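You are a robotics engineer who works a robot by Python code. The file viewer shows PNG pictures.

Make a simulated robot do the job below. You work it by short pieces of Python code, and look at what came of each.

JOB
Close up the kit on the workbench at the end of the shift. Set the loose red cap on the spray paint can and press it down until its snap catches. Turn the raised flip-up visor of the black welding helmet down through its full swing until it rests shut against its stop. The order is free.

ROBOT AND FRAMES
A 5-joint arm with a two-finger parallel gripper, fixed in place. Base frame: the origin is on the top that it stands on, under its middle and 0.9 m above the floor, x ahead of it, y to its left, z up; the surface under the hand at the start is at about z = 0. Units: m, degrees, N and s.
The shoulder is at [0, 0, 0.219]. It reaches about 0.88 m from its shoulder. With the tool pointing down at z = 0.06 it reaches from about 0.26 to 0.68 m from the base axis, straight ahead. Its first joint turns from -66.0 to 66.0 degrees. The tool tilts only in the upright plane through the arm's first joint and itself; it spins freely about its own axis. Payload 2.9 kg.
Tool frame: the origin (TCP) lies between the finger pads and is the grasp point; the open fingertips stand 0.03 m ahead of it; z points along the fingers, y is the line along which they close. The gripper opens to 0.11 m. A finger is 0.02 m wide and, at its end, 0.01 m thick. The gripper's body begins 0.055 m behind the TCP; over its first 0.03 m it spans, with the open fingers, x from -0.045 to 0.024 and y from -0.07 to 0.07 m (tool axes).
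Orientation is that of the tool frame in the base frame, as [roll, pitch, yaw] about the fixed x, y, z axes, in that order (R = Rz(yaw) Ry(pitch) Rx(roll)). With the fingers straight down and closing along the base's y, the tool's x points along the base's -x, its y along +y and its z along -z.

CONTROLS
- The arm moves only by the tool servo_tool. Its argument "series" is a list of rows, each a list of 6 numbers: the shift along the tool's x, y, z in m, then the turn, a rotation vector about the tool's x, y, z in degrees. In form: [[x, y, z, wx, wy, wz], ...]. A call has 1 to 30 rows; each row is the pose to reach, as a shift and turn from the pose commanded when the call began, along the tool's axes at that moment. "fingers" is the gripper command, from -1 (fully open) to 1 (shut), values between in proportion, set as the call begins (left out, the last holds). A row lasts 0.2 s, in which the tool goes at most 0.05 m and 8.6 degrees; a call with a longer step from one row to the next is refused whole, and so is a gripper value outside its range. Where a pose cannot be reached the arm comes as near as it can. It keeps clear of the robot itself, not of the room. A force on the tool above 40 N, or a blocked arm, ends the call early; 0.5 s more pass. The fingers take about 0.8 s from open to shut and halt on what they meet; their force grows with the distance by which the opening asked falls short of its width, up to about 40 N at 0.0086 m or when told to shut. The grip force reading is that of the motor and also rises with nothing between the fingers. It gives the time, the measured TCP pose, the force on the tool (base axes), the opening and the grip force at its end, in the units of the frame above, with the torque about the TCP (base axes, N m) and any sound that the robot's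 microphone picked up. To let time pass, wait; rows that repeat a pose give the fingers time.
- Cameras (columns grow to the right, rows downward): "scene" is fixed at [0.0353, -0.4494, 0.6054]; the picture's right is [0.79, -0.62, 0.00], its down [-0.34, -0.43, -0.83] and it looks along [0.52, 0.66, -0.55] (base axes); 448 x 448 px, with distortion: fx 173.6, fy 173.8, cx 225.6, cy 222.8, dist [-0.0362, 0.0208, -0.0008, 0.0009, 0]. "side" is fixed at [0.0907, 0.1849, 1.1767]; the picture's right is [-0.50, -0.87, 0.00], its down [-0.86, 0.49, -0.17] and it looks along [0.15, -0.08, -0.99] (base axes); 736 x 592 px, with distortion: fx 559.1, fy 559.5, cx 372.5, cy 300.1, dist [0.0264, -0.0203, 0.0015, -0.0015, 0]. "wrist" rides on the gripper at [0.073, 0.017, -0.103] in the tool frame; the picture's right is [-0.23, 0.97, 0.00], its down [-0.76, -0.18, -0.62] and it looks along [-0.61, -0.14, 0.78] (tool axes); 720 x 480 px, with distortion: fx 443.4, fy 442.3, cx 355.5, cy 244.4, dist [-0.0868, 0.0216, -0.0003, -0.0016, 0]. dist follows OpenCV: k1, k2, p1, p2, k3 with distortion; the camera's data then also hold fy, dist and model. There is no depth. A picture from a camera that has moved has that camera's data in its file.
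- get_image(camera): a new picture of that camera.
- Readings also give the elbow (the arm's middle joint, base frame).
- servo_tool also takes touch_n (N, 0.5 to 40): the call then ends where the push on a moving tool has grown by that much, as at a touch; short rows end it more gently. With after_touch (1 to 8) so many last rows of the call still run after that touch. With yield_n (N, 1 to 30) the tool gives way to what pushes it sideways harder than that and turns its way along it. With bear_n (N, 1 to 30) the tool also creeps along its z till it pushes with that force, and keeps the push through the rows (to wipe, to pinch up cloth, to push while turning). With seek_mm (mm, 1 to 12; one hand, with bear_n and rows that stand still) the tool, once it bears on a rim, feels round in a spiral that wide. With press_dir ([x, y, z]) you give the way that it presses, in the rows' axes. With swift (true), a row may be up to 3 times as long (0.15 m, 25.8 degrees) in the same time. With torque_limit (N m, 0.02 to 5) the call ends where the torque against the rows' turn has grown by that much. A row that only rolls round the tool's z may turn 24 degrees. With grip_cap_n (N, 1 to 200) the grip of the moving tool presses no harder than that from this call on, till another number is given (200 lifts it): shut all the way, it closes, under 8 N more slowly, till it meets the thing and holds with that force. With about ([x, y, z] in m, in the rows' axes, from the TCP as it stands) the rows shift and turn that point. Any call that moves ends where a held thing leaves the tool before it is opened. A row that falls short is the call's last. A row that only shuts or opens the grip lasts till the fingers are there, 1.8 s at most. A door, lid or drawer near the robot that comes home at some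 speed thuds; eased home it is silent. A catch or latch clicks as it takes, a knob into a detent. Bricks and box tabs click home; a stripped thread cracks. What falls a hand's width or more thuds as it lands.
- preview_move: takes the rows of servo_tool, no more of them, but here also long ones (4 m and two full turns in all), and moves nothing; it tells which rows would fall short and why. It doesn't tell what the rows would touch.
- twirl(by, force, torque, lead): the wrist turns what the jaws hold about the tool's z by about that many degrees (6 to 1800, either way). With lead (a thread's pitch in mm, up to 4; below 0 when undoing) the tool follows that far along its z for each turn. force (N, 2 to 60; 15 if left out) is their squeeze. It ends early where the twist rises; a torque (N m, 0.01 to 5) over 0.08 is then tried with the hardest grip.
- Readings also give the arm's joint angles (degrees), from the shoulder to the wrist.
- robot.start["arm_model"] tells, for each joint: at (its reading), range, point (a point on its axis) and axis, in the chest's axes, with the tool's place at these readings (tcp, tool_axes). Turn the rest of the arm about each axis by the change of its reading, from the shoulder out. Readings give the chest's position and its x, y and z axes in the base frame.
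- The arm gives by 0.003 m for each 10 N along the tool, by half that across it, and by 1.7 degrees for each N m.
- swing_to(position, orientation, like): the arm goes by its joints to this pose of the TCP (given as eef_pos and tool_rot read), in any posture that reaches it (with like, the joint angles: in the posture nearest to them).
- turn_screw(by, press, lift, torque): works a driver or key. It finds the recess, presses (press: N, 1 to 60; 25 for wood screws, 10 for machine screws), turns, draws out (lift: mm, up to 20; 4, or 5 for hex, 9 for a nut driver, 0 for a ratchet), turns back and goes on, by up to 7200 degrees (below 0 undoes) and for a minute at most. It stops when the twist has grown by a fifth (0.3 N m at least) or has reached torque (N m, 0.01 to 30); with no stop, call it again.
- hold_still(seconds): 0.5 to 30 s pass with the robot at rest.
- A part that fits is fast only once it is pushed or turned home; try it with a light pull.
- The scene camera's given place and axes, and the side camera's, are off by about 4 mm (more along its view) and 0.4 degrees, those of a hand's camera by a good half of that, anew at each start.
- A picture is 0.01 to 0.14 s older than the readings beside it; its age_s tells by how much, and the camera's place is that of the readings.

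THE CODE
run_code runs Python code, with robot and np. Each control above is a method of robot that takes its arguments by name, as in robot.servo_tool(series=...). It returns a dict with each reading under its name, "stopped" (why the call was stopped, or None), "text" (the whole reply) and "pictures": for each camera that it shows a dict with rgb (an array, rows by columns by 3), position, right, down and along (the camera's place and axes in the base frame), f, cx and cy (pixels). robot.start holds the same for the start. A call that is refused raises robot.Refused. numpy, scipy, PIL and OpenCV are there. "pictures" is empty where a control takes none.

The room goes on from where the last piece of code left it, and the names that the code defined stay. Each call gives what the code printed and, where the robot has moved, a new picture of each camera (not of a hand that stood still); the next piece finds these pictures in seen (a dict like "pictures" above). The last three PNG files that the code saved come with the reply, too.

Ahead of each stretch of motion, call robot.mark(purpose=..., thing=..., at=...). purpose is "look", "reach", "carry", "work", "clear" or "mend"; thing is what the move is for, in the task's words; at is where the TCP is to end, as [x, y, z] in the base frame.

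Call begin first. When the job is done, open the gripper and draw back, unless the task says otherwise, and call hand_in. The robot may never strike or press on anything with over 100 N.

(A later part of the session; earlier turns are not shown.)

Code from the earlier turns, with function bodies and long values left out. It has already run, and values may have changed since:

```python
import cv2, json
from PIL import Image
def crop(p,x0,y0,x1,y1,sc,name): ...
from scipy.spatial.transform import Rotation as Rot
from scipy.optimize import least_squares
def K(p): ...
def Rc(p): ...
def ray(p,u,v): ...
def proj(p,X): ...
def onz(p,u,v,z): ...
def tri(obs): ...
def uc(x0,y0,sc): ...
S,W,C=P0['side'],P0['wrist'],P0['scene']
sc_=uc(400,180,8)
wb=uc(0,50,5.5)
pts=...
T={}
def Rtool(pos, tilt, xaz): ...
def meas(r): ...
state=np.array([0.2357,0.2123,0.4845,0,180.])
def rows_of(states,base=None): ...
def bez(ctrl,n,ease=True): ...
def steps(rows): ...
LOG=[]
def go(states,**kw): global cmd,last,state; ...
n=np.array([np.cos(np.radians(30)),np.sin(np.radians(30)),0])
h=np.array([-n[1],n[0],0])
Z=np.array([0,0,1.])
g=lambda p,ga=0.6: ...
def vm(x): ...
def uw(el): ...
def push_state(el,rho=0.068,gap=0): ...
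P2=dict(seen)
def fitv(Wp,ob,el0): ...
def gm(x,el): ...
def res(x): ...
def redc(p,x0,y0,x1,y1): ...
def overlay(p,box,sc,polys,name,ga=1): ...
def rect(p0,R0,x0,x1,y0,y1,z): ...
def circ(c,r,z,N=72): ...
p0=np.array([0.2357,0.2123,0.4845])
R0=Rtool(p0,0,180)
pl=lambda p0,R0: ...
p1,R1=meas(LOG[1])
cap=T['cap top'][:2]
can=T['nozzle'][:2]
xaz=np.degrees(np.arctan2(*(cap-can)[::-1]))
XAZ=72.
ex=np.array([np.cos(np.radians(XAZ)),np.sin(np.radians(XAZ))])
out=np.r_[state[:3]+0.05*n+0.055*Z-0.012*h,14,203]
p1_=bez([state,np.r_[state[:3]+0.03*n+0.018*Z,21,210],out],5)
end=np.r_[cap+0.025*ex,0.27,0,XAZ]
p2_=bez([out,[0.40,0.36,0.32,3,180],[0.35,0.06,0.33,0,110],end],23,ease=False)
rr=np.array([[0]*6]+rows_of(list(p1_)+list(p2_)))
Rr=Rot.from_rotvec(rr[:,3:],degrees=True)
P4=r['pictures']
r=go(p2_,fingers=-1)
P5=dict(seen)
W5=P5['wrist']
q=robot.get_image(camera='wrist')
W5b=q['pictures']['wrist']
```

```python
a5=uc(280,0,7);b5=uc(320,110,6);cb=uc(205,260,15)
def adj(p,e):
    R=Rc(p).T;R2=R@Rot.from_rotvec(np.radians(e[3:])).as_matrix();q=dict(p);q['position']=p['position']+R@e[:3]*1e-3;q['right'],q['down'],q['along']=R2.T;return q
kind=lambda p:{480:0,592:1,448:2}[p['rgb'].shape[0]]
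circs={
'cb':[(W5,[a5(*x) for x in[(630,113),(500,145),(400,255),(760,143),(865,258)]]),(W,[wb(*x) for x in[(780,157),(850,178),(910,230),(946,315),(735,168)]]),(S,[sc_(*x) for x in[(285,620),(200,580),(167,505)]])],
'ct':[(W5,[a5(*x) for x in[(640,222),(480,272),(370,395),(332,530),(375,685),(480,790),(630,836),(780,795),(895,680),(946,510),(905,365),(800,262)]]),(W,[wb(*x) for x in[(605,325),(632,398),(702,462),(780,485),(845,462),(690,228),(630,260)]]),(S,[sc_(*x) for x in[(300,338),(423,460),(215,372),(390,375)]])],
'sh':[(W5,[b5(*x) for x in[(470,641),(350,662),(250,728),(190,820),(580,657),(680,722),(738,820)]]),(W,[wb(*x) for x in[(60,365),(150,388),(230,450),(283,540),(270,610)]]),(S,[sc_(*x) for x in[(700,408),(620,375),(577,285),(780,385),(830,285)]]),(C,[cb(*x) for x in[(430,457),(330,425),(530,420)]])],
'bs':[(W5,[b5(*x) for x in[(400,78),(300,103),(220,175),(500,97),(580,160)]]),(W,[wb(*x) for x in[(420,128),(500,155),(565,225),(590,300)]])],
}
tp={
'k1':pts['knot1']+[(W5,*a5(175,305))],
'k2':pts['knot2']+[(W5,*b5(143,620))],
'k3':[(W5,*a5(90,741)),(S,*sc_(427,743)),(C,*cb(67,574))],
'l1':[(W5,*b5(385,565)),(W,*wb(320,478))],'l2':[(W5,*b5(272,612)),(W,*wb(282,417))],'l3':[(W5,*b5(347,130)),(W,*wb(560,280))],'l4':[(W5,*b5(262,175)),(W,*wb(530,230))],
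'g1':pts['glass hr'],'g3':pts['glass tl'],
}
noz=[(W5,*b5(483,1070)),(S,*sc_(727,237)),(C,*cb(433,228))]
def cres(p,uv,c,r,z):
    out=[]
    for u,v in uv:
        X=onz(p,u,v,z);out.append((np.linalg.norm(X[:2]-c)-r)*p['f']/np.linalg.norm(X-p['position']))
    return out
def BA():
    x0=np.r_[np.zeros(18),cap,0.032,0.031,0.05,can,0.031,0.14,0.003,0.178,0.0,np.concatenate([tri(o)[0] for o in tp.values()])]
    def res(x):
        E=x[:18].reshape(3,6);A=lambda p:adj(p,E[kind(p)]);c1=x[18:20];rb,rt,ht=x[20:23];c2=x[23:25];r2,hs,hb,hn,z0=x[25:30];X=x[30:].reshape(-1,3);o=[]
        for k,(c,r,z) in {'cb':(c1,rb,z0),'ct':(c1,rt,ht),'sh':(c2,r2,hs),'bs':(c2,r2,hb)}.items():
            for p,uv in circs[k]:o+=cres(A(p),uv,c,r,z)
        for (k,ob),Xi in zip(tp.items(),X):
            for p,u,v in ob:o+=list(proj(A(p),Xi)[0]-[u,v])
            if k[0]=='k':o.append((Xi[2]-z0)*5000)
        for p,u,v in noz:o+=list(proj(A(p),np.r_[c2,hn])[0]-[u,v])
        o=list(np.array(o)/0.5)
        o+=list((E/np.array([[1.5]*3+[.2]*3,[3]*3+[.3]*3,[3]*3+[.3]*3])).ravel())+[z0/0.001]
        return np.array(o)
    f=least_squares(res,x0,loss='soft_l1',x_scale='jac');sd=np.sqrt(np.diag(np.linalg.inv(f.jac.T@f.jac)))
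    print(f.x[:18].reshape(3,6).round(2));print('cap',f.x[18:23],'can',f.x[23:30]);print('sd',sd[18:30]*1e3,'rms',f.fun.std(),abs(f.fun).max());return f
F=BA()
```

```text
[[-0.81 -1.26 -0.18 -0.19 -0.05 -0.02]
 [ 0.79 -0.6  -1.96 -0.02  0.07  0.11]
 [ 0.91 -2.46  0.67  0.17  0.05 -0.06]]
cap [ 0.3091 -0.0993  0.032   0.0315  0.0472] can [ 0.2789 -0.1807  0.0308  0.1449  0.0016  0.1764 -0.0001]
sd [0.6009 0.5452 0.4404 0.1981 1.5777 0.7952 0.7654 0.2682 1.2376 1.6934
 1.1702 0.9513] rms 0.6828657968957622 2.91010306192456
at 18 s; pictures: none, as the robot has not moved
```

```python
cap=F.x[18:20].copy();can=F.x[23:25].copy();EW=F.x[:6].copy()
robot.mark(purpose='reach',thing='loose red cap',at=[float(cap[0]),float(cap[1]),0.041])
path=bez([state,np.r_[cap,0.19,0,XAZ],np.r_[cap,0.10,0,XAZ]],8)
r=go(path);P6=r['pictures'];W6=P6['wrist']
pl2=[(circ(cap,0.032,0),(0,255,0)),(circ(cap,0.0315,0.0472),(0,255,0)),(circ(can,0.0308,0.0016),(0,0,255))]
overlay(adj(W6,EW),(160,0,600,340),2.5,pl2,'a.png')
overlay(adj(P6['scene'],F.x[12:18]),(190,220,270,325),9,pl(*meas(r)),'b.png',0.7)
```

```text
clock: 20.5
eef_pos: [0.3096, -0.0996, 0.0987]
tool_rot: [-179.8, 0.0, 72.0]
wrist_force: [0.4, -0.5, -1.2]
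ft_torque: [0.01, 0.02, 0.02]
grip_width: 0.1101
grasp_force: 0.0
joint angles: [17.7, 10.4, 0.0, 131.0, 0.0, 38.8, 90.2]
elbow: [0.0861, -0.0265, 0.5475]
joints allow a turn about the tool's z of: [80.0, -260.0]
chest position: [0.0001, 0.0006, 0.2201]
chest axes: [[1.0, 0.0, 0.0], [0.0, 1.0, 0.0], [0.0, 0.0, 1.0]]
aim [ 0.3091 -0.0993  0.1     0.     72.    ] stopped None
Traceback (most recent call last):
  File "code16", line 5, in <module>
    r=go(path);P6=r['pictures'];W6=P6['wrist']
                                   ~~^^^^^^^^^
KeyError: 'wrist'
at 21 s; pictures: scene, wrist, side
```

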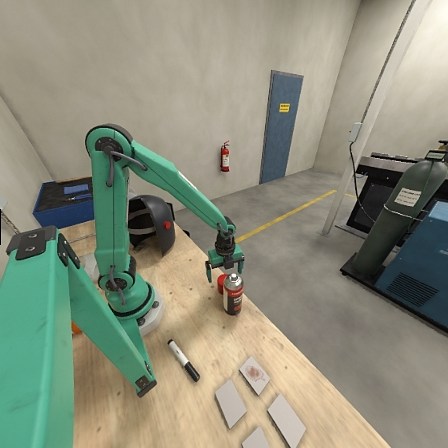

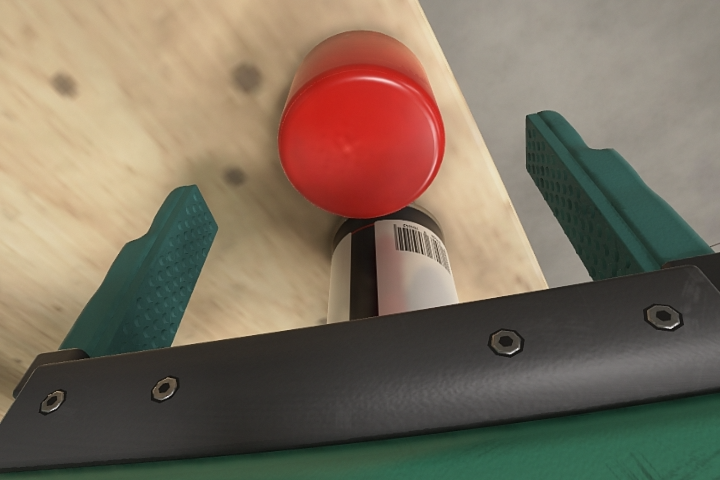

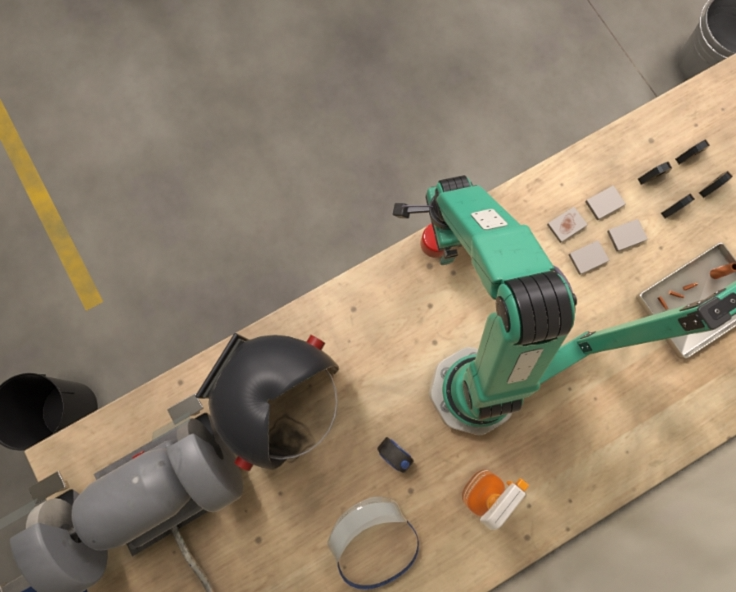

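```python
P6=dict(seen);W6=P6['wrist'];print({k:v for k,v in W6.items() if k!='rgb'})
pl2=[(circ(cap,0.032,0),(0,255,0)),(circ(cap,0.0315,0.0472),(0,255,0)),(circ(can,0.0308,0.0016),(0,0,255))]
overlay(adj(W6,EW),(210,10,490,290),4,pl2,'a.png')
overlay(adj(P6['scene'],F.x[12:18]),(190,220,270,325),9,pl(*meas(r)),'b.png',0.7)
def tool_from_cam(p):
    Rt0=Rtool([0.2357,0.2123],0,180);Rrel=Rt0.T@Rc(W).T;prel=Rt0.T@(W['position']-np.array([0.2359,0.2125,0.4840]))
    Rt=Rc(p).T@np.linalg.inv(Rrel);return p['position']-Rt@prel,Rt
pt,Rt=tool_from_cam(W6);print(pt,Rt)
overlay(adj(W6,EW),(100,80,660,300),2.2,[(rect(pt,Rt,-.01,.01,-.055,.055,.03),(255,0,255)),(rect(pt,Rt,-.01,.01,-.055,.055,0),(255,255,0))],'c.png')
```

```text
{'position': array([ 0.3479, -0.0336,  0.2028]), 'right': array([ 0.8568, -0.5157, -0.0014]), 'down': array([-0.4027, -0.6708,  0.6227]), 'along': array([-0.322 , -0.533 , -0.7825]), 'f': 443.4, 'cx': 355.5, 'cy': 244.4, 'fy': 442.3, 'dist': array([-0.0868,  0.0216, -0.0003, -0.0016,  0.    ]), 'model': 'radial', 'age_s': 0.044}
[ 0.309  -0.0978  0.1   ] [[ 0.3071  0.9516 -0.0001]
 [ 0.9517 -0.3072  0.0015]
 [ 0.0015 -0.0006 -1.    ]]
at 21 s; pictures: a.png, b.png, c.png
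```

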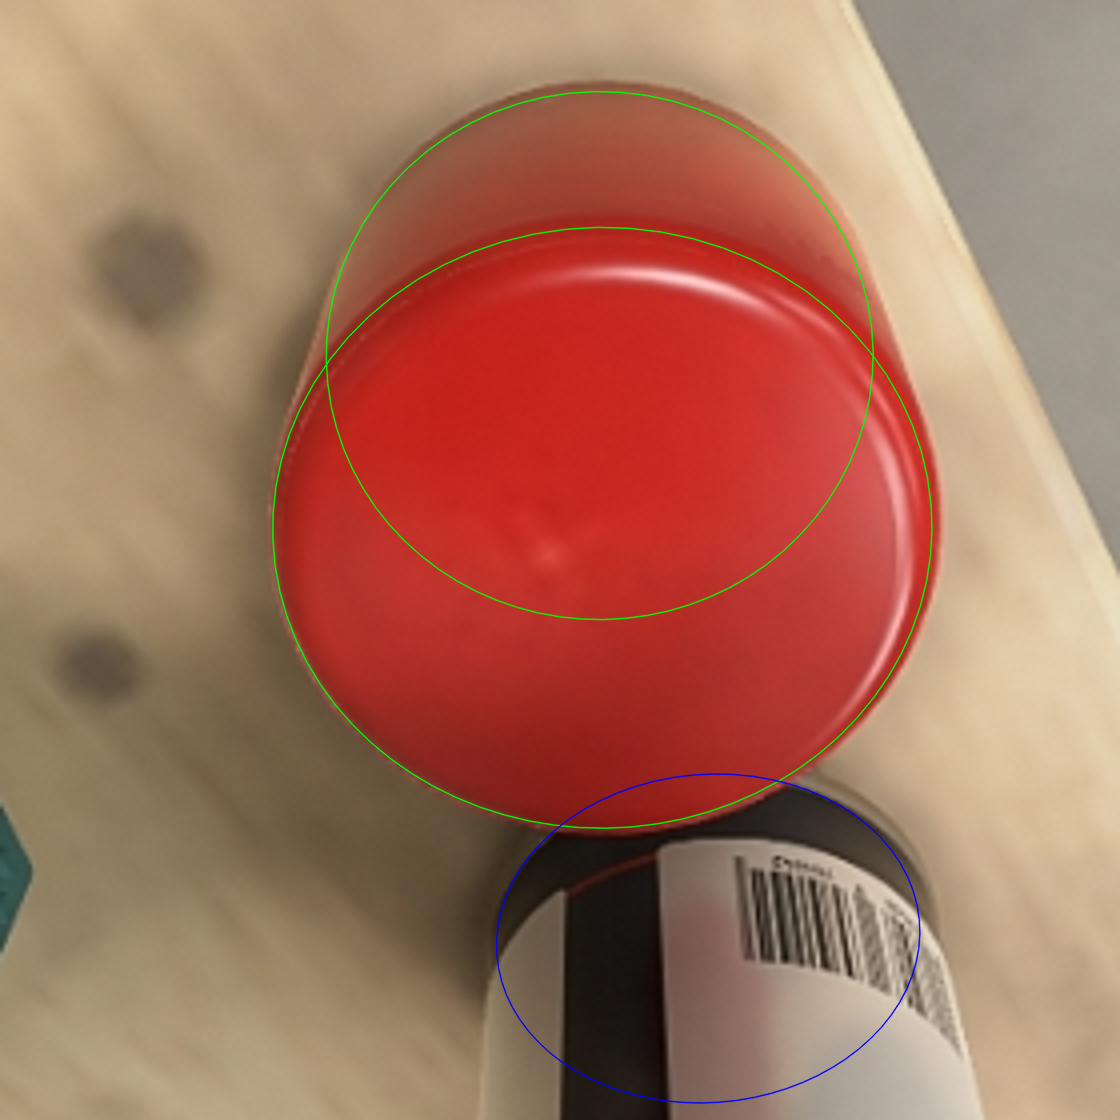

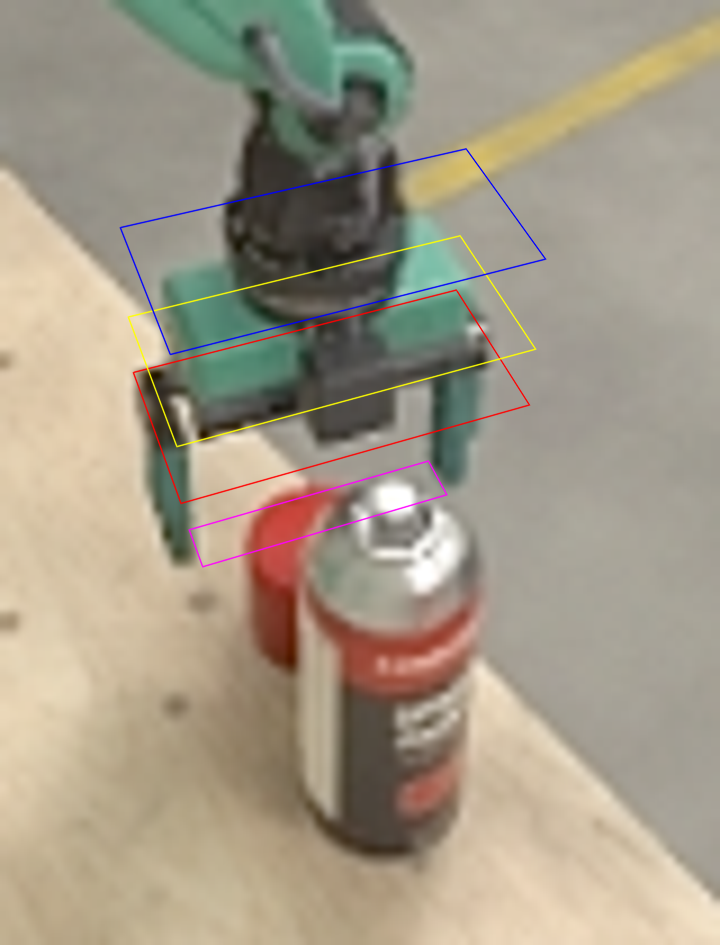

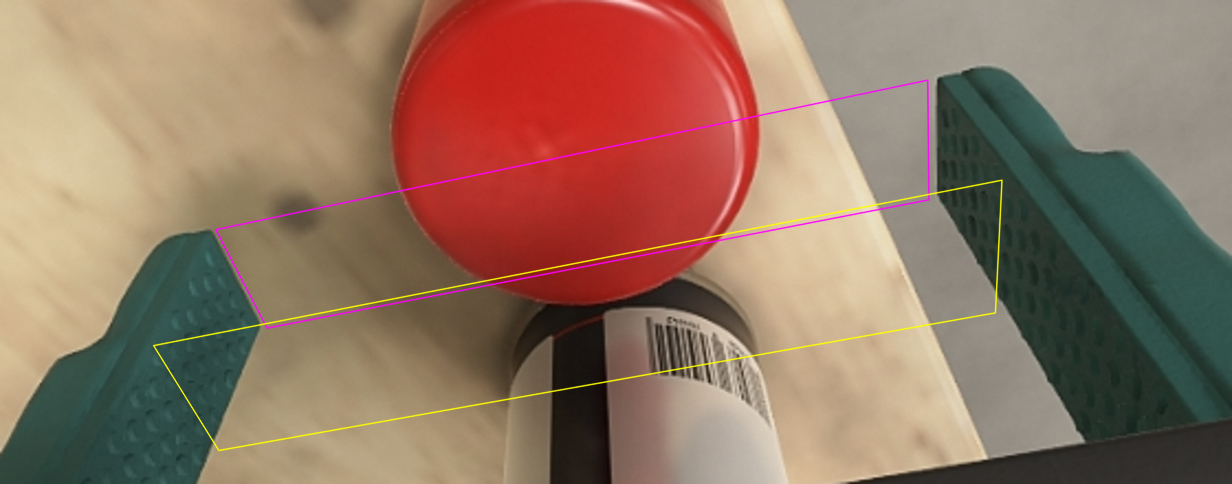

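```python
tgt=np.r_[cap+[0.0002,-0.0003],0.042,0,XAZ]
robot.mark(purpose='reach',thing='loose red cap',at=[float(v) for v in tgt[:3]])
r=go(bez([state,tgt],6),fingers=-0.6)
assert not r['stopped'] and np.linalg.norm(r['wrist_force'])<3
r=go([state],fingers=1,grip_cap_n=32)
```

```text
clock: 22.1
eef_pos: [0.308, -0.1004, 0.0418]
tool_rot: [-179.8, 0.0, 72.0]
wrist_force: [-0.4, 0.1, -0.3]
ft_torque: [0.02, -0.01, 0.03]
grip_width: 0.0878
grasp_force: 0.1
joint angles: [18.0, 19.3, 0.0, 132.8, 0.0, 28.1, 89.9]
elbow: [0.1346, -0.0435, 0.5276]
joints allow a turn about the tool's z of: [80.0, -260.0]
chest position: [0.0001, 0.0006, 0.2201]
chest axes: [[1.0, 0.0, 0.0], [0.0, 1.0, 0.0], [0.0, 0.0, 1.0]]
aim [ 0.3093 -0.0996  0.042   0.     72.    ] stopped None
clock: 23.3
eef_pos: [0.3079, -0.1004, 0.0417]
tool_rot: [-179.8, 0.0, 72.0]
wrist_force: [-0.1, -0.9, -0.8]
mean force: [0.05, -0.14, 0.06]
ft_torque: [-0.01, 0.0, -0.02]
grip_width: 0.0648
grasp_force: 31.1
joint angles: [18.0, 19.3, 0.0, 132.8, 0.0, 28.1, 89.9]
elbow: [0.1346, -0.0435, 0.5276]
joints allow a turn about the tool's z of: [80.0, -260.0]
chest position: [0.0001, 0.0006, 0.2201]
chest axes: [[1.0, 0.0, 0.0], [0.0, 1.0, 0.0], [0.0, 0.0, 1.0]]
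aim [ 0.3093 -0.0996  0.042   0.     72.    ] stopped None
at 23 s; pictures: scene, wrist, side
```

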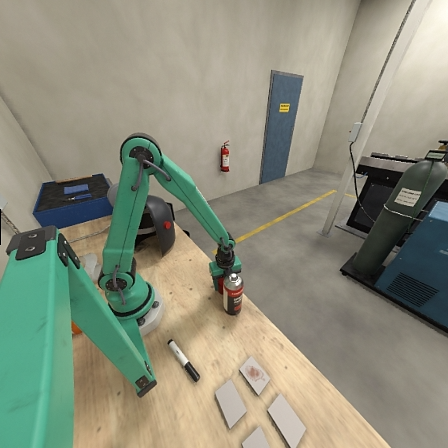

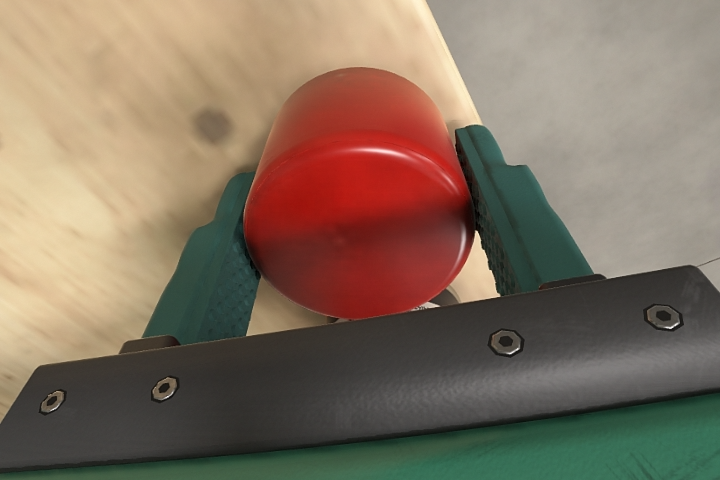

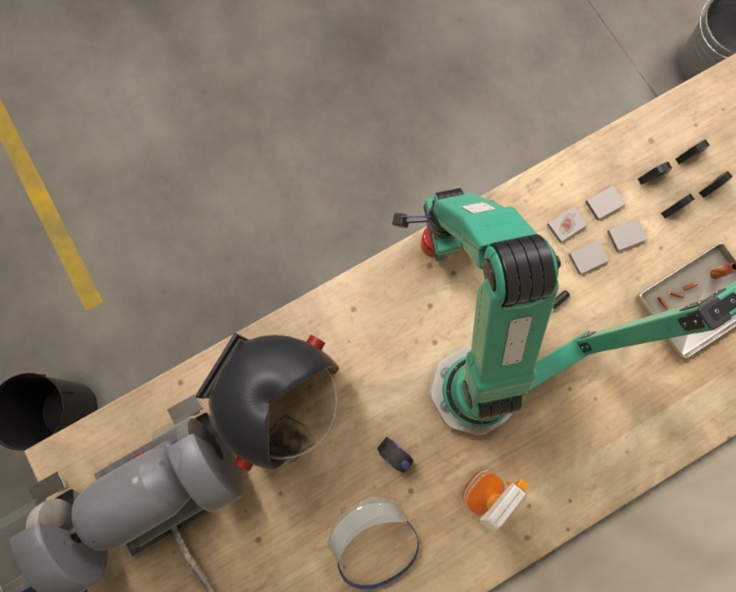

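```python
P7=dict(seen);W7=P7['wrist']
hov=np.r_[can,0.229,0,XAZ]
path=bez([state,np.r_[cap+0.004*ex,0.2,0,XAZ],np.r_[cap+0.012*ex,0.28,0,XAZ],np.r_[can,0.275,0,XAZ],hov],16)
for s_ in path: print(round(np.linalg.norm(s_[:2]-can),4),round(s_[2]-0.042,4))
assert all(np.linalg.norm(s_[:2]-can)>0.07 or s_[2]-0.042>0.183 for s_ in path)
robot.mark(purpose='carry',thing='loose red cap',at=[float(can[0]),float(can[1]),0.187])
r=go(path)
```

```text
0.0868 0.0066
0.0871 0.0173
0.0875 0.0318
0.088 0.0499
0.0883 0.0708
0.0883 0.0941
0.0873 0.119
0.0848 0.1445
0.0794 0.1696
0.0696 0.1924
0.0538 0.2093
0.0341 0.2157
0.0166 0.2122
0.0054 0.2031
0.0008 0.1935
0.0 0.187
clock: 27.0
eef_pos: [0.2801, -0.1804, 0.2294]
tool_rot: [-179.8, 0.0, 72.0]
wrist_force: [0.6, -0.3, 0.5]
ft_torque: [0.0, 0.01, 0.01]
grip_width: 0.0647
grasp_force: 31.1
joint angles: [32.8, -2.0, 0.0, 119.3, 0.0, 62.9, 75.1]
elbow: [0.0157, -0.0074, 0.558]
joints allow a turn about the tool's z of: [90.0, -240.0]
chest position: [0.0001, 0.0006, 0.2201]
chest axes: [[1.0, 0.0, 0.0], [0.0, 1.0, 0.0], [0.0, 0.0, 1.0]]
aim [ 0.2789 -0.1807  0.229   0.     72.    ] stopped None
at 27 s; pictures: scene, wrist, side
```

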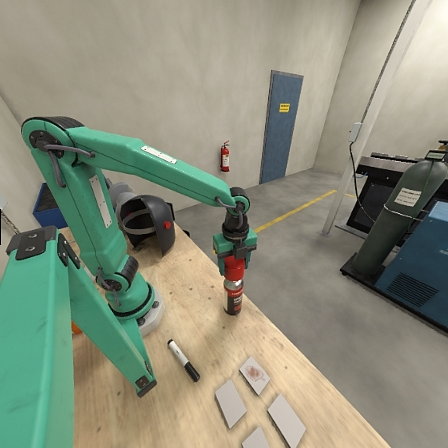

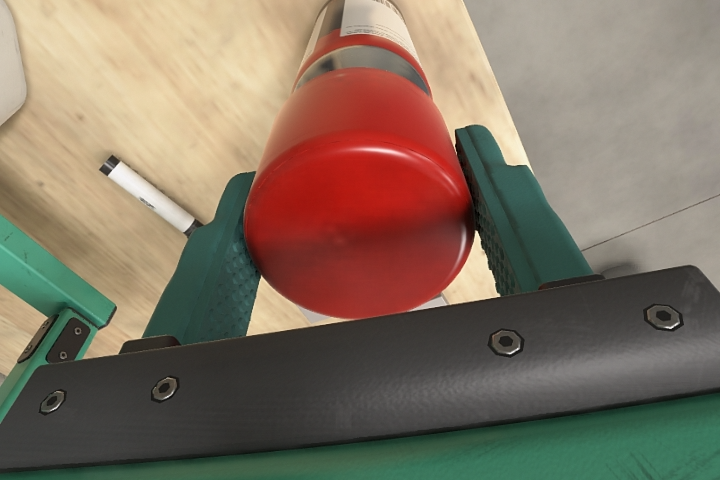

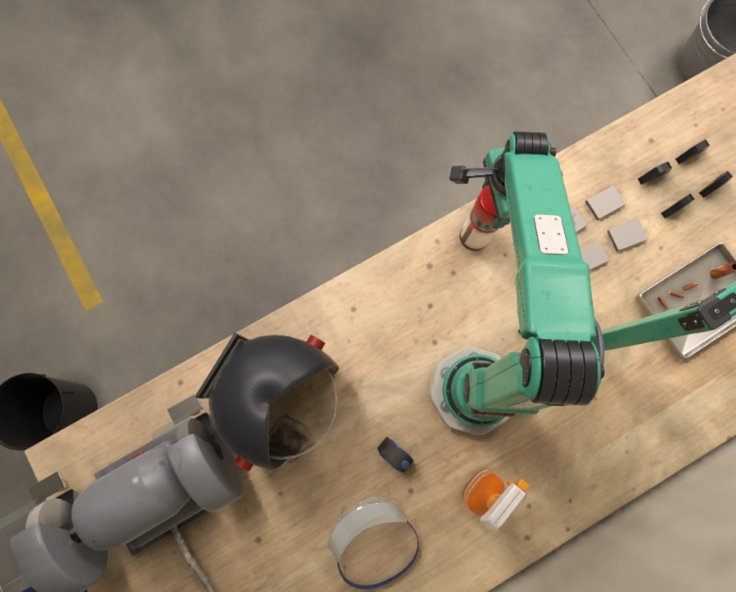

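```python
P8=dict(seen);W8=P8['wrist'];A8=adj(W8,EW);pt,Rt=tool_from_cam(W8);print(pt,tool_from_cam(W7)[0])
from scipy.ndimage import map_coordinates,gaussian_filter
def edgefit(p,c,r,z,angs,fixr=False,rng=4):
    im=gaussian_filter(p['rgb'].astype(float),(0.7,0.7,0));c=np.array(c,float)
    for it in range(3):
        UV=[]
        for a in np.radians(angs):
            e=np.array([np.cos(a),np.sin(a)]);q=proj(p,np.r_[c+r*e,z])[0];t=proj(p,np.r_[c+r*np.array([np.cos(a+.01),np.sin(a+.01)]),z])[0]-q;t/=np.linalg.norm(t);nn=np.array([t[1],-t[0]])
            s_=np.arange(-rng,rng+.01,0.1)*(1 if it==0 else .6)
            pr=np.mean([[map_coordinates(im[...,ch],[q[1]+s_*nn[1]+k*t[1],q[0]+s_*nn[0]+k*t[0]],order=3,prefilter=False) for ch in range(3)] for k in(-1,0,1)],axis=0)
            gr=np.linalg.norm(np.gradient(pr,axis=1),axis=0);UV.append(q+nn*s_[gr.argmax()])
        X=np.array([onz(p,u,v,z)[:2] for u,v in UV])
        f=least_squares(lambda x:np.linalg.norm(X-x[:2],axis=1)-(r if fixr else x[2]),np.r_[c,r],loss='cauchy',f_scale=0.0002);c=f.x[:2];r=r if fixr else f.x[2]
    return c,r,np.median(abs(f.fun)),np.array(UV)
zb=pt[2]-0.0417
ang=np.arange(35,136,4)
for fx in(False,True):
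    c1,r1,e1,_=edgefit(A8,pt[:2],0.0325,zb,ang,fx,6);c2,r2,e2,_=edgefit(A8,can,0.031,0.1449,ang,fx,5)
    print('cap',c1,r1,e1,'can',c2,r2,e2,'can-cap',(c2-c1)*1e3)
c3,r3,e3,_=edgefit(A8,pt[:2],0.032,zb+0.0472,np.r_[np.arange(190,250,4),np.arange(290,330,4)],True,6);print('captop',c3,r3,e3)
for nm,Wx in(('W6',W6),('W7',W7),('W5',W5)):print(nm,edgefit(adj(Wx,EW),cap,0.0325,0,np.arange(20,140,4),False,5)[:3])
print('W5 sh',edgefit(adj(W5,EW),can,0.031,0.1449,np.arange(5,130,4))[:3])
overlay(A8,(230,0,490,200),4.5,[(circ(c1,r1,zb),(0,255,0)),(circ(c2,r2,0.1449),(0,0,255)),(circ(c1,r2,0.1449),(255,255,0))],'a.png')
crop(P8['scene'],210,245,260,320,14,'b.png');crop(P8['side'],450,170,520,255,12,'c.png')
```

```text
[ 0.2787 -0.1793  0.229 ] [ 0.308  -0.0987  0.0425]
cap [ 0.2796 -0.1781] 0.03208452380339475 4.7927882937545685e-05 can [ 0.278  -0.1825] 0.03268526882168574 0.00010912464171865255 can-cap [-1.5843 -4.3511]
cap [ 0.2795 -0.1786] 0.0325 8.726495735853629e-05 can [ 0.2787 -0.1809] 0.031 5.9205850622068984e-05 can-cap [-0.7906 -2.2723]
captop [ 0.2786 -0.1792] 0.032 8.710562416123363e-05
W6 (array([ 0.3096, -0.0992]), np.float64(0.0328050891513387), np.float64(3.226876890181224e-05))
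W7 (array([ 0.3084, -0.0984]), np.float64(0.032691322821247655), np.float64(2.166609075069173e-05))
W5 (array([ 0.3092, -0.0984]), np.float64(0.03147738446421535), np.float64(4.575005620951339e-05))
W5 sh (array([ 0.2786, -0.1809]), np.float64(0.03114999014700517), np.float64(5.220760903259722e-05))
at 27 s; pictures: a.png, b.png, c.png
```

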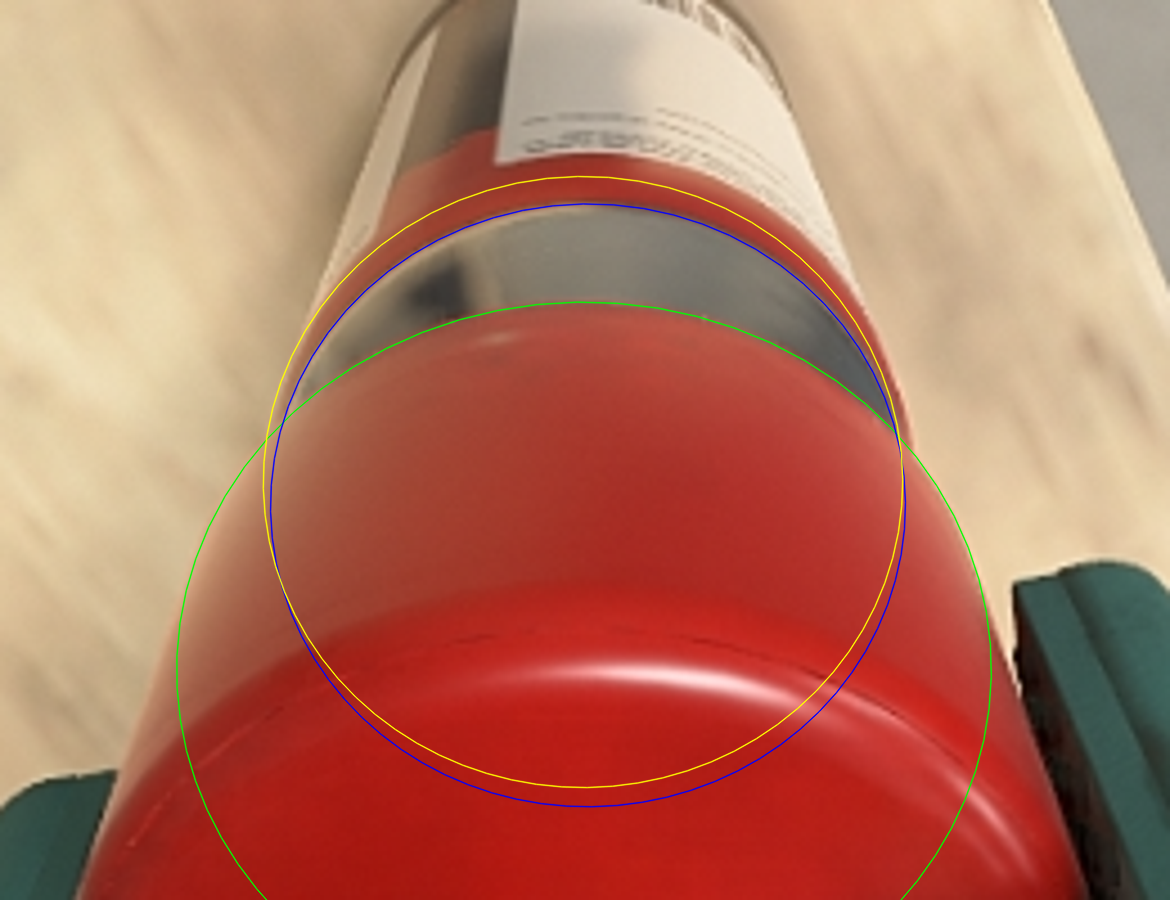

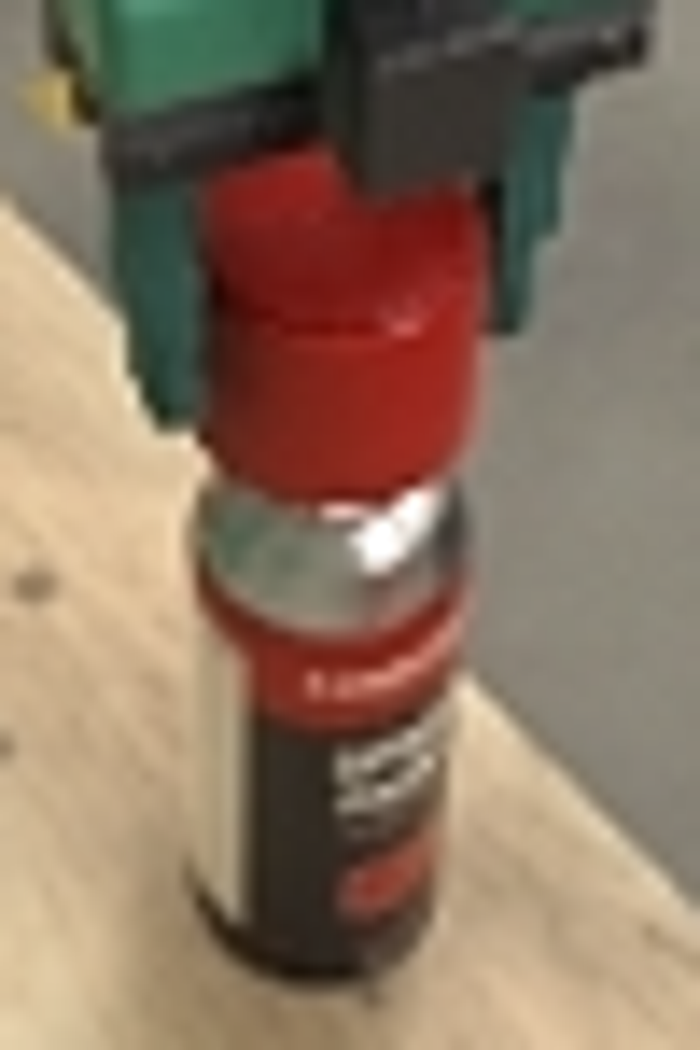

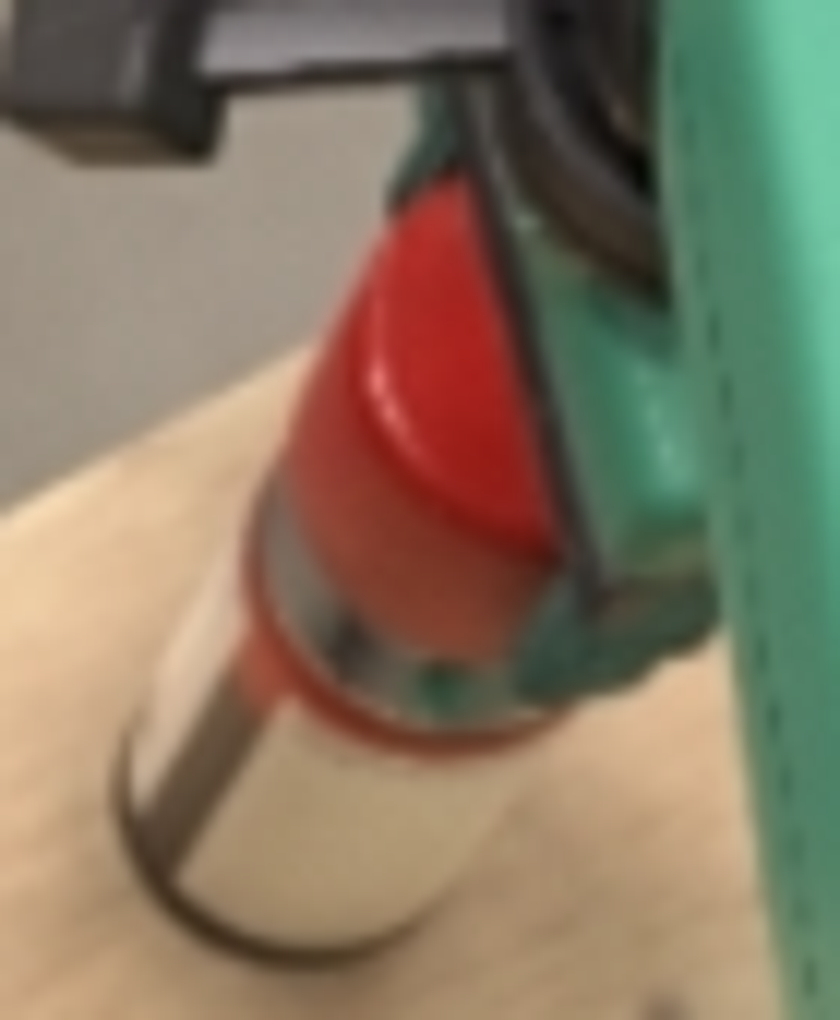

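```python
aimxy=can+[-0.0006,-0.0020]
tgt=np.r_[aimxy,0.194,0,XAZ]
robot.mark(purpose='carry',thing='loose red cap',at=[float(aimxy[0]),float(aimxy[1]),0.187])
r=go(bez([state,np.r_[aimxy,0.222,0,XAZ],np.r_[aimxy,0.21,0,XAZ],tgt],8,ease=False),touch_n=3)
```

```text
clock: 29.1
eef_pos: [0.2784, -0.1823, 0.1943]
tool_rot: [-179.8, 0.0, 72.0]
wrist_force: [0.2, -0.1, 0.0]
ft_torque: [-0.02, 0.0, 0.01]
grip_width: 0.0647
grasp_force: 30.9
joint angles: [33.2, 0.8, 0.0, 122.8, 0.0, 56.6, 74.7]
elbow: [0.0284, -0.0187, 0.5597]
joints allow a turn about the tool's z of: [90.0, -240.0]
chest position: [0.0001, 0.0006, 0.2201]
chest axes: [[1.0, 0.0, 0.0], [0.0, 1.0, 0.0], [0.0, 0.0, 1.0]]
aim [ 0.2783 -0.1827  0.194   0.     72.    ] stopped None
at 29 s; pictures: scene, wrist, side
```

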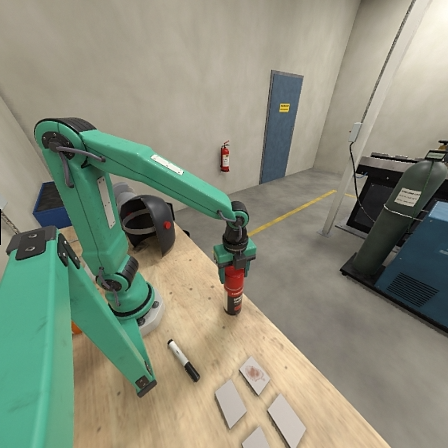

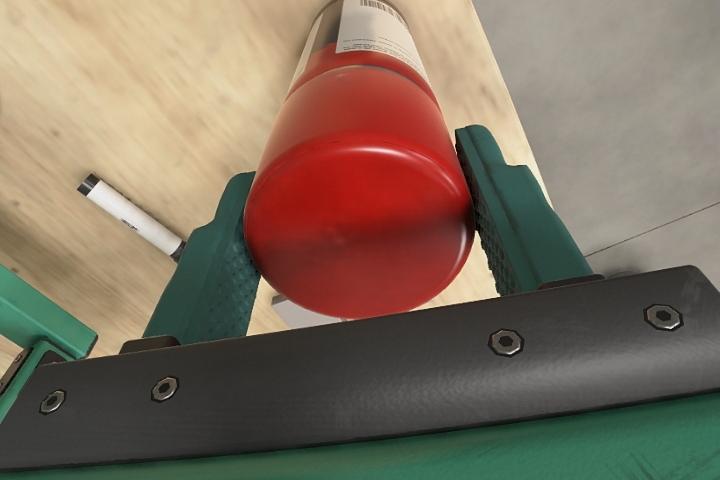

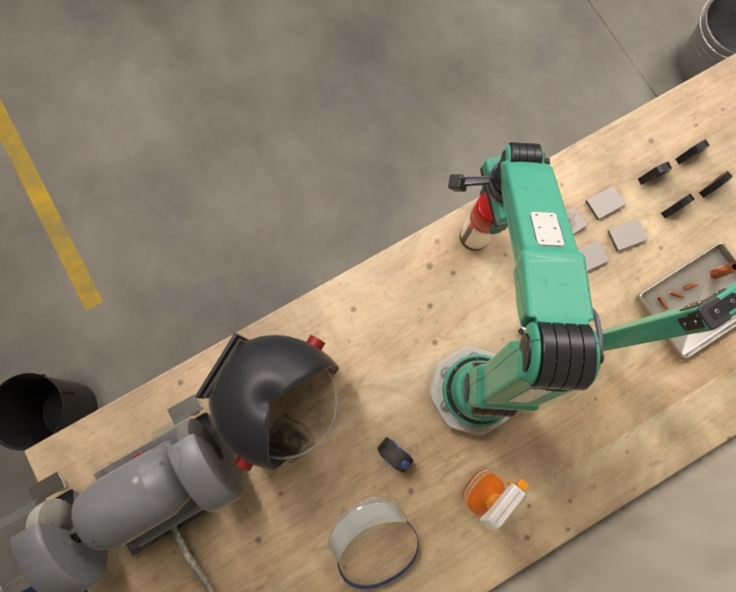

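```python
P9=dict(seen);W9=P9['wrist'];A9=adj(W9,EW);pt,Rt=tool_from_cam(W9);print(pt)
c1n=pt[:2]+(c1-tool_from_cam(W8)[0][:2]);zb=pt[2]-0.0417;print(c1n)
overlay(A9,(250,0,470,150),5.5,[(circ(c1n,0.0325,zb),(0,255,0)),(circ(c1n,0.031,0.1449),(255,255,0))],'a.png')
crop(P9['scene'],210,255,260,320,14,'b.png');crop(P9['side'],450,180,520,255,12,'c.png')
```

```text
[ 0.2789 -0.182   0.1928]
[ 0.2796 -0.1813]
at 29 s; pictures: a.png, b.png, c.png
```

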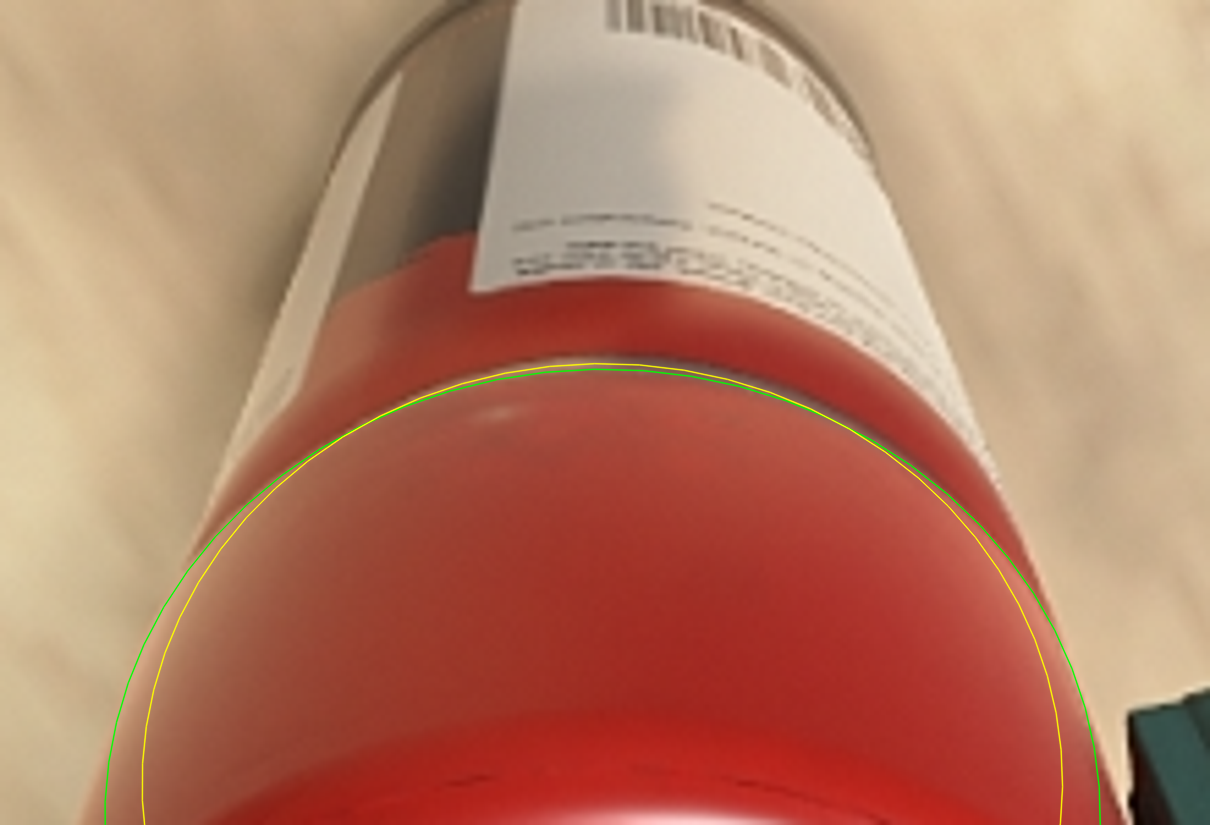

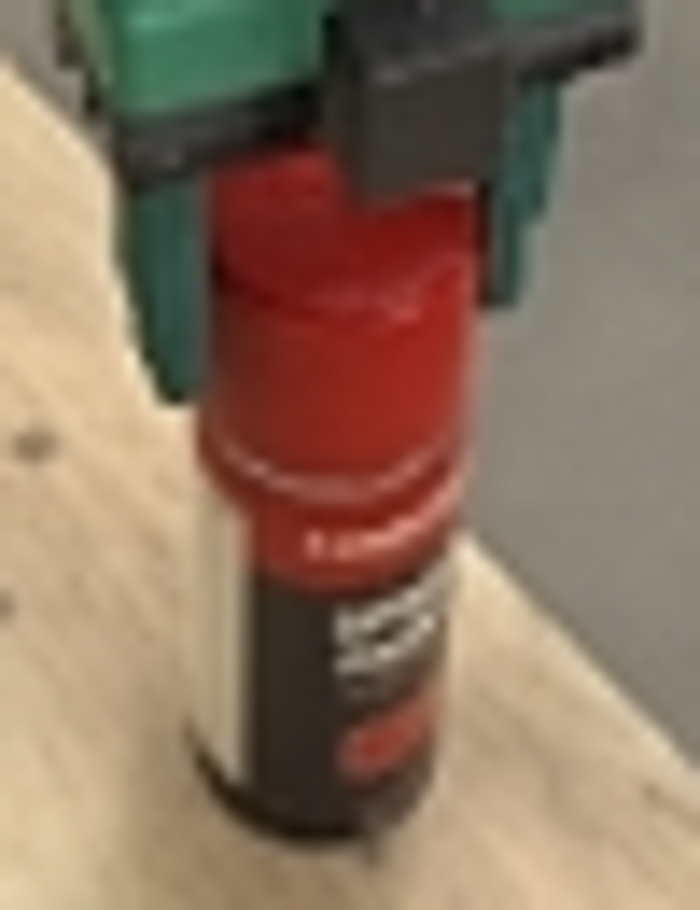

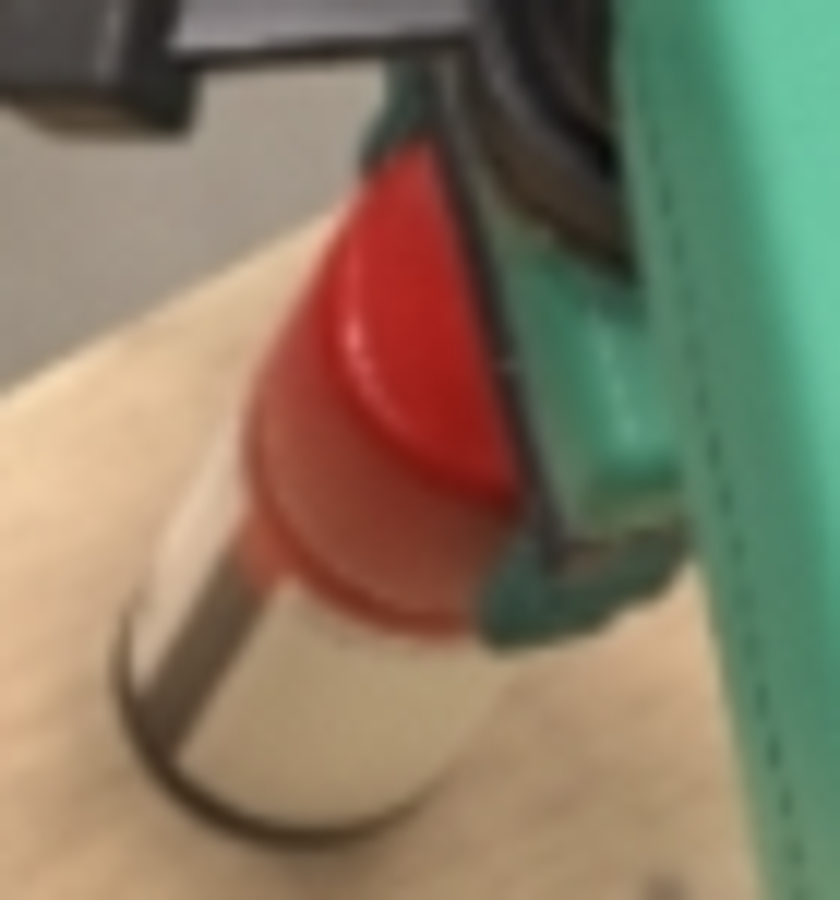

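```python
ey=np.array([ex[1],-ex[0]]);aimxy=aimxy+0.0003*ey
robot.mark(purpose='work',thing='red cap on the spray paint can',at=[float(aimxy[0]),float(aimxy[1]),0.185])
path=[np.r_[aimxy,z,0,XAZ] for z in np.linspace(0.1925,0.175,14)]
r=go(path,touch_n=25)
```

```text
clock: 32.0
eef_pos: [0.2782, -0.1824, 0.1899]
tool_rot: [-179.9, 0.0, 72.0]
wrist_force: [-1.0, 1.7, 0.9]
ft_torque: [-0.04, -0.03, -0.02]
grip_width: 0.0647
grasp_force: 31.3
joint angles: [33.2, 1.3, 0.0, 123.0, 0.0, 55.8, 74.7]
elbow: [0.0287, -0.0185, 0.5578]
joints allow a turn about the tool's z of: [90.0, -240.0]
chest position: [0.0001, 0.0006, 0.2201]
chest axes: [[1.0, 0.0, 0.0], [0.0, 1.0, 0.0], [0.0, 0.0, 1.0]]
heard: snap
stopped in row 12: the force on the tool changed by as much as was asked; the commanded pose now lies on the row's line, as far along as the tool got
aim [ 0.2786 -0.1828  0.175   0.     72.    ] stopped stopped in row 12: the force on the tool changed by as much as was asked; the commanded pose now lies on the row's line, as far along as the tool got
at 32 s; pictures: scene, wrist, side
```

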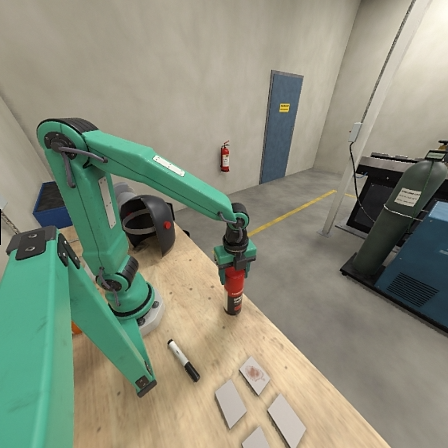

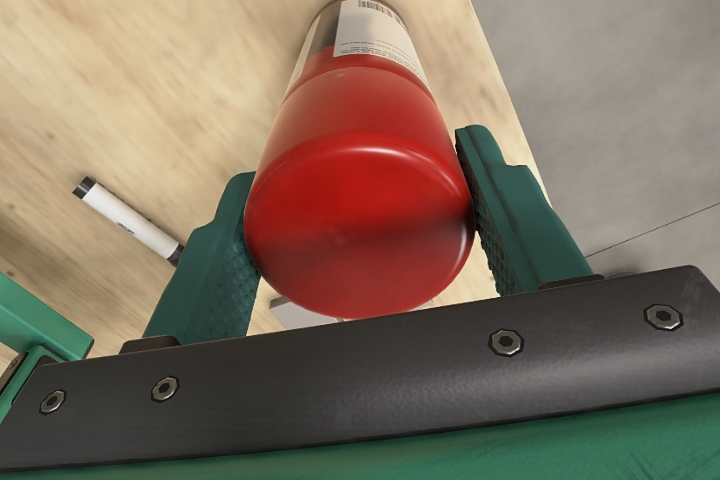

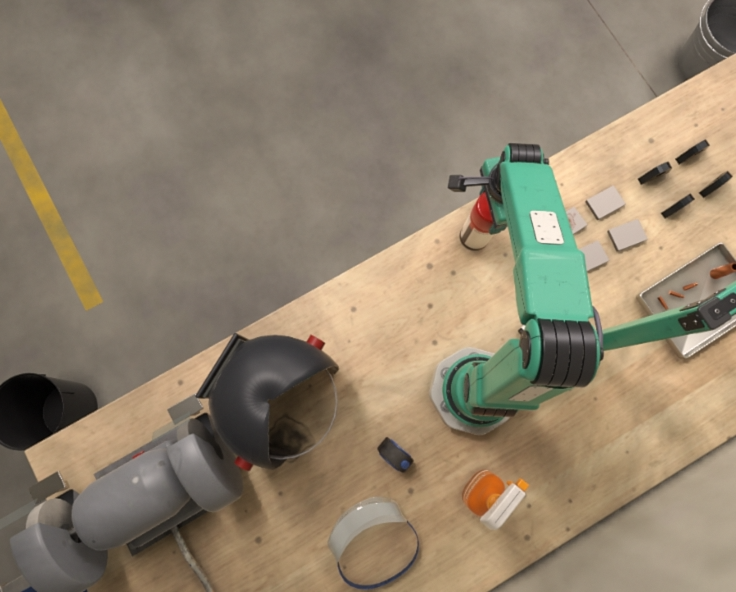

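```python
P10=dict(seen)
robot.mark(purpose='work',thing='red cap on the spray paint can',at=[0.2784,-0.1826,0.194])
r=robot.servo_tool(series=[[0,0,-z,0,0,0] for z in(0.0015,0.003,0.0045,0.0045,0.0045)]);print(r['text'])
Wq=robot.get_image(camera='wrist')['pictures']['wrist'];Cq=robot.get_image(camera='scene')['pictures']['scene']
a=np.hstack([p['rgb'][0:130,270:450] for p in(W9,P10['wrist'],Wq)]);crop(a,0,0,540,130,2.8,'a.png')
a=np.hstack([p['rgb'][258:320,215:255] for p in(P9['scene'],P10['scene'],Cq)]);crop(a,0,0,120,62,11,'b.png')
```

```text
clock: 33.1
eef_pos: [0.278, -0.1825, 0.1918]
tool_rot: [-179.8, 0.0, 72.0]
wrist_force: [-0.6, 0.0, -4.1]
mean force: [-0.28, 0.01, -4.16]
ft_torque: [0.0, 0.02, 0.0]
grip_width: 0.0647
grasp_force: 31.3
joint angles: [33.3, 1.0, 0.0, 122.8, 0.0, 56.4, 74.6]
elbow: [0.0314, -0.0185, 0.5582]
joints allow a turn about the tool's z of: [90.0, -240.0]
chest position: [0.0001, 0.0006, 0.2201]
chest axes: [[1.0, 0.0, 0.0], [0.0, 1.0, 0.0], [0.0, 0.0, 1.0]]
at 33 s; pictures: scene, wrist, side, a.png, b.png
```

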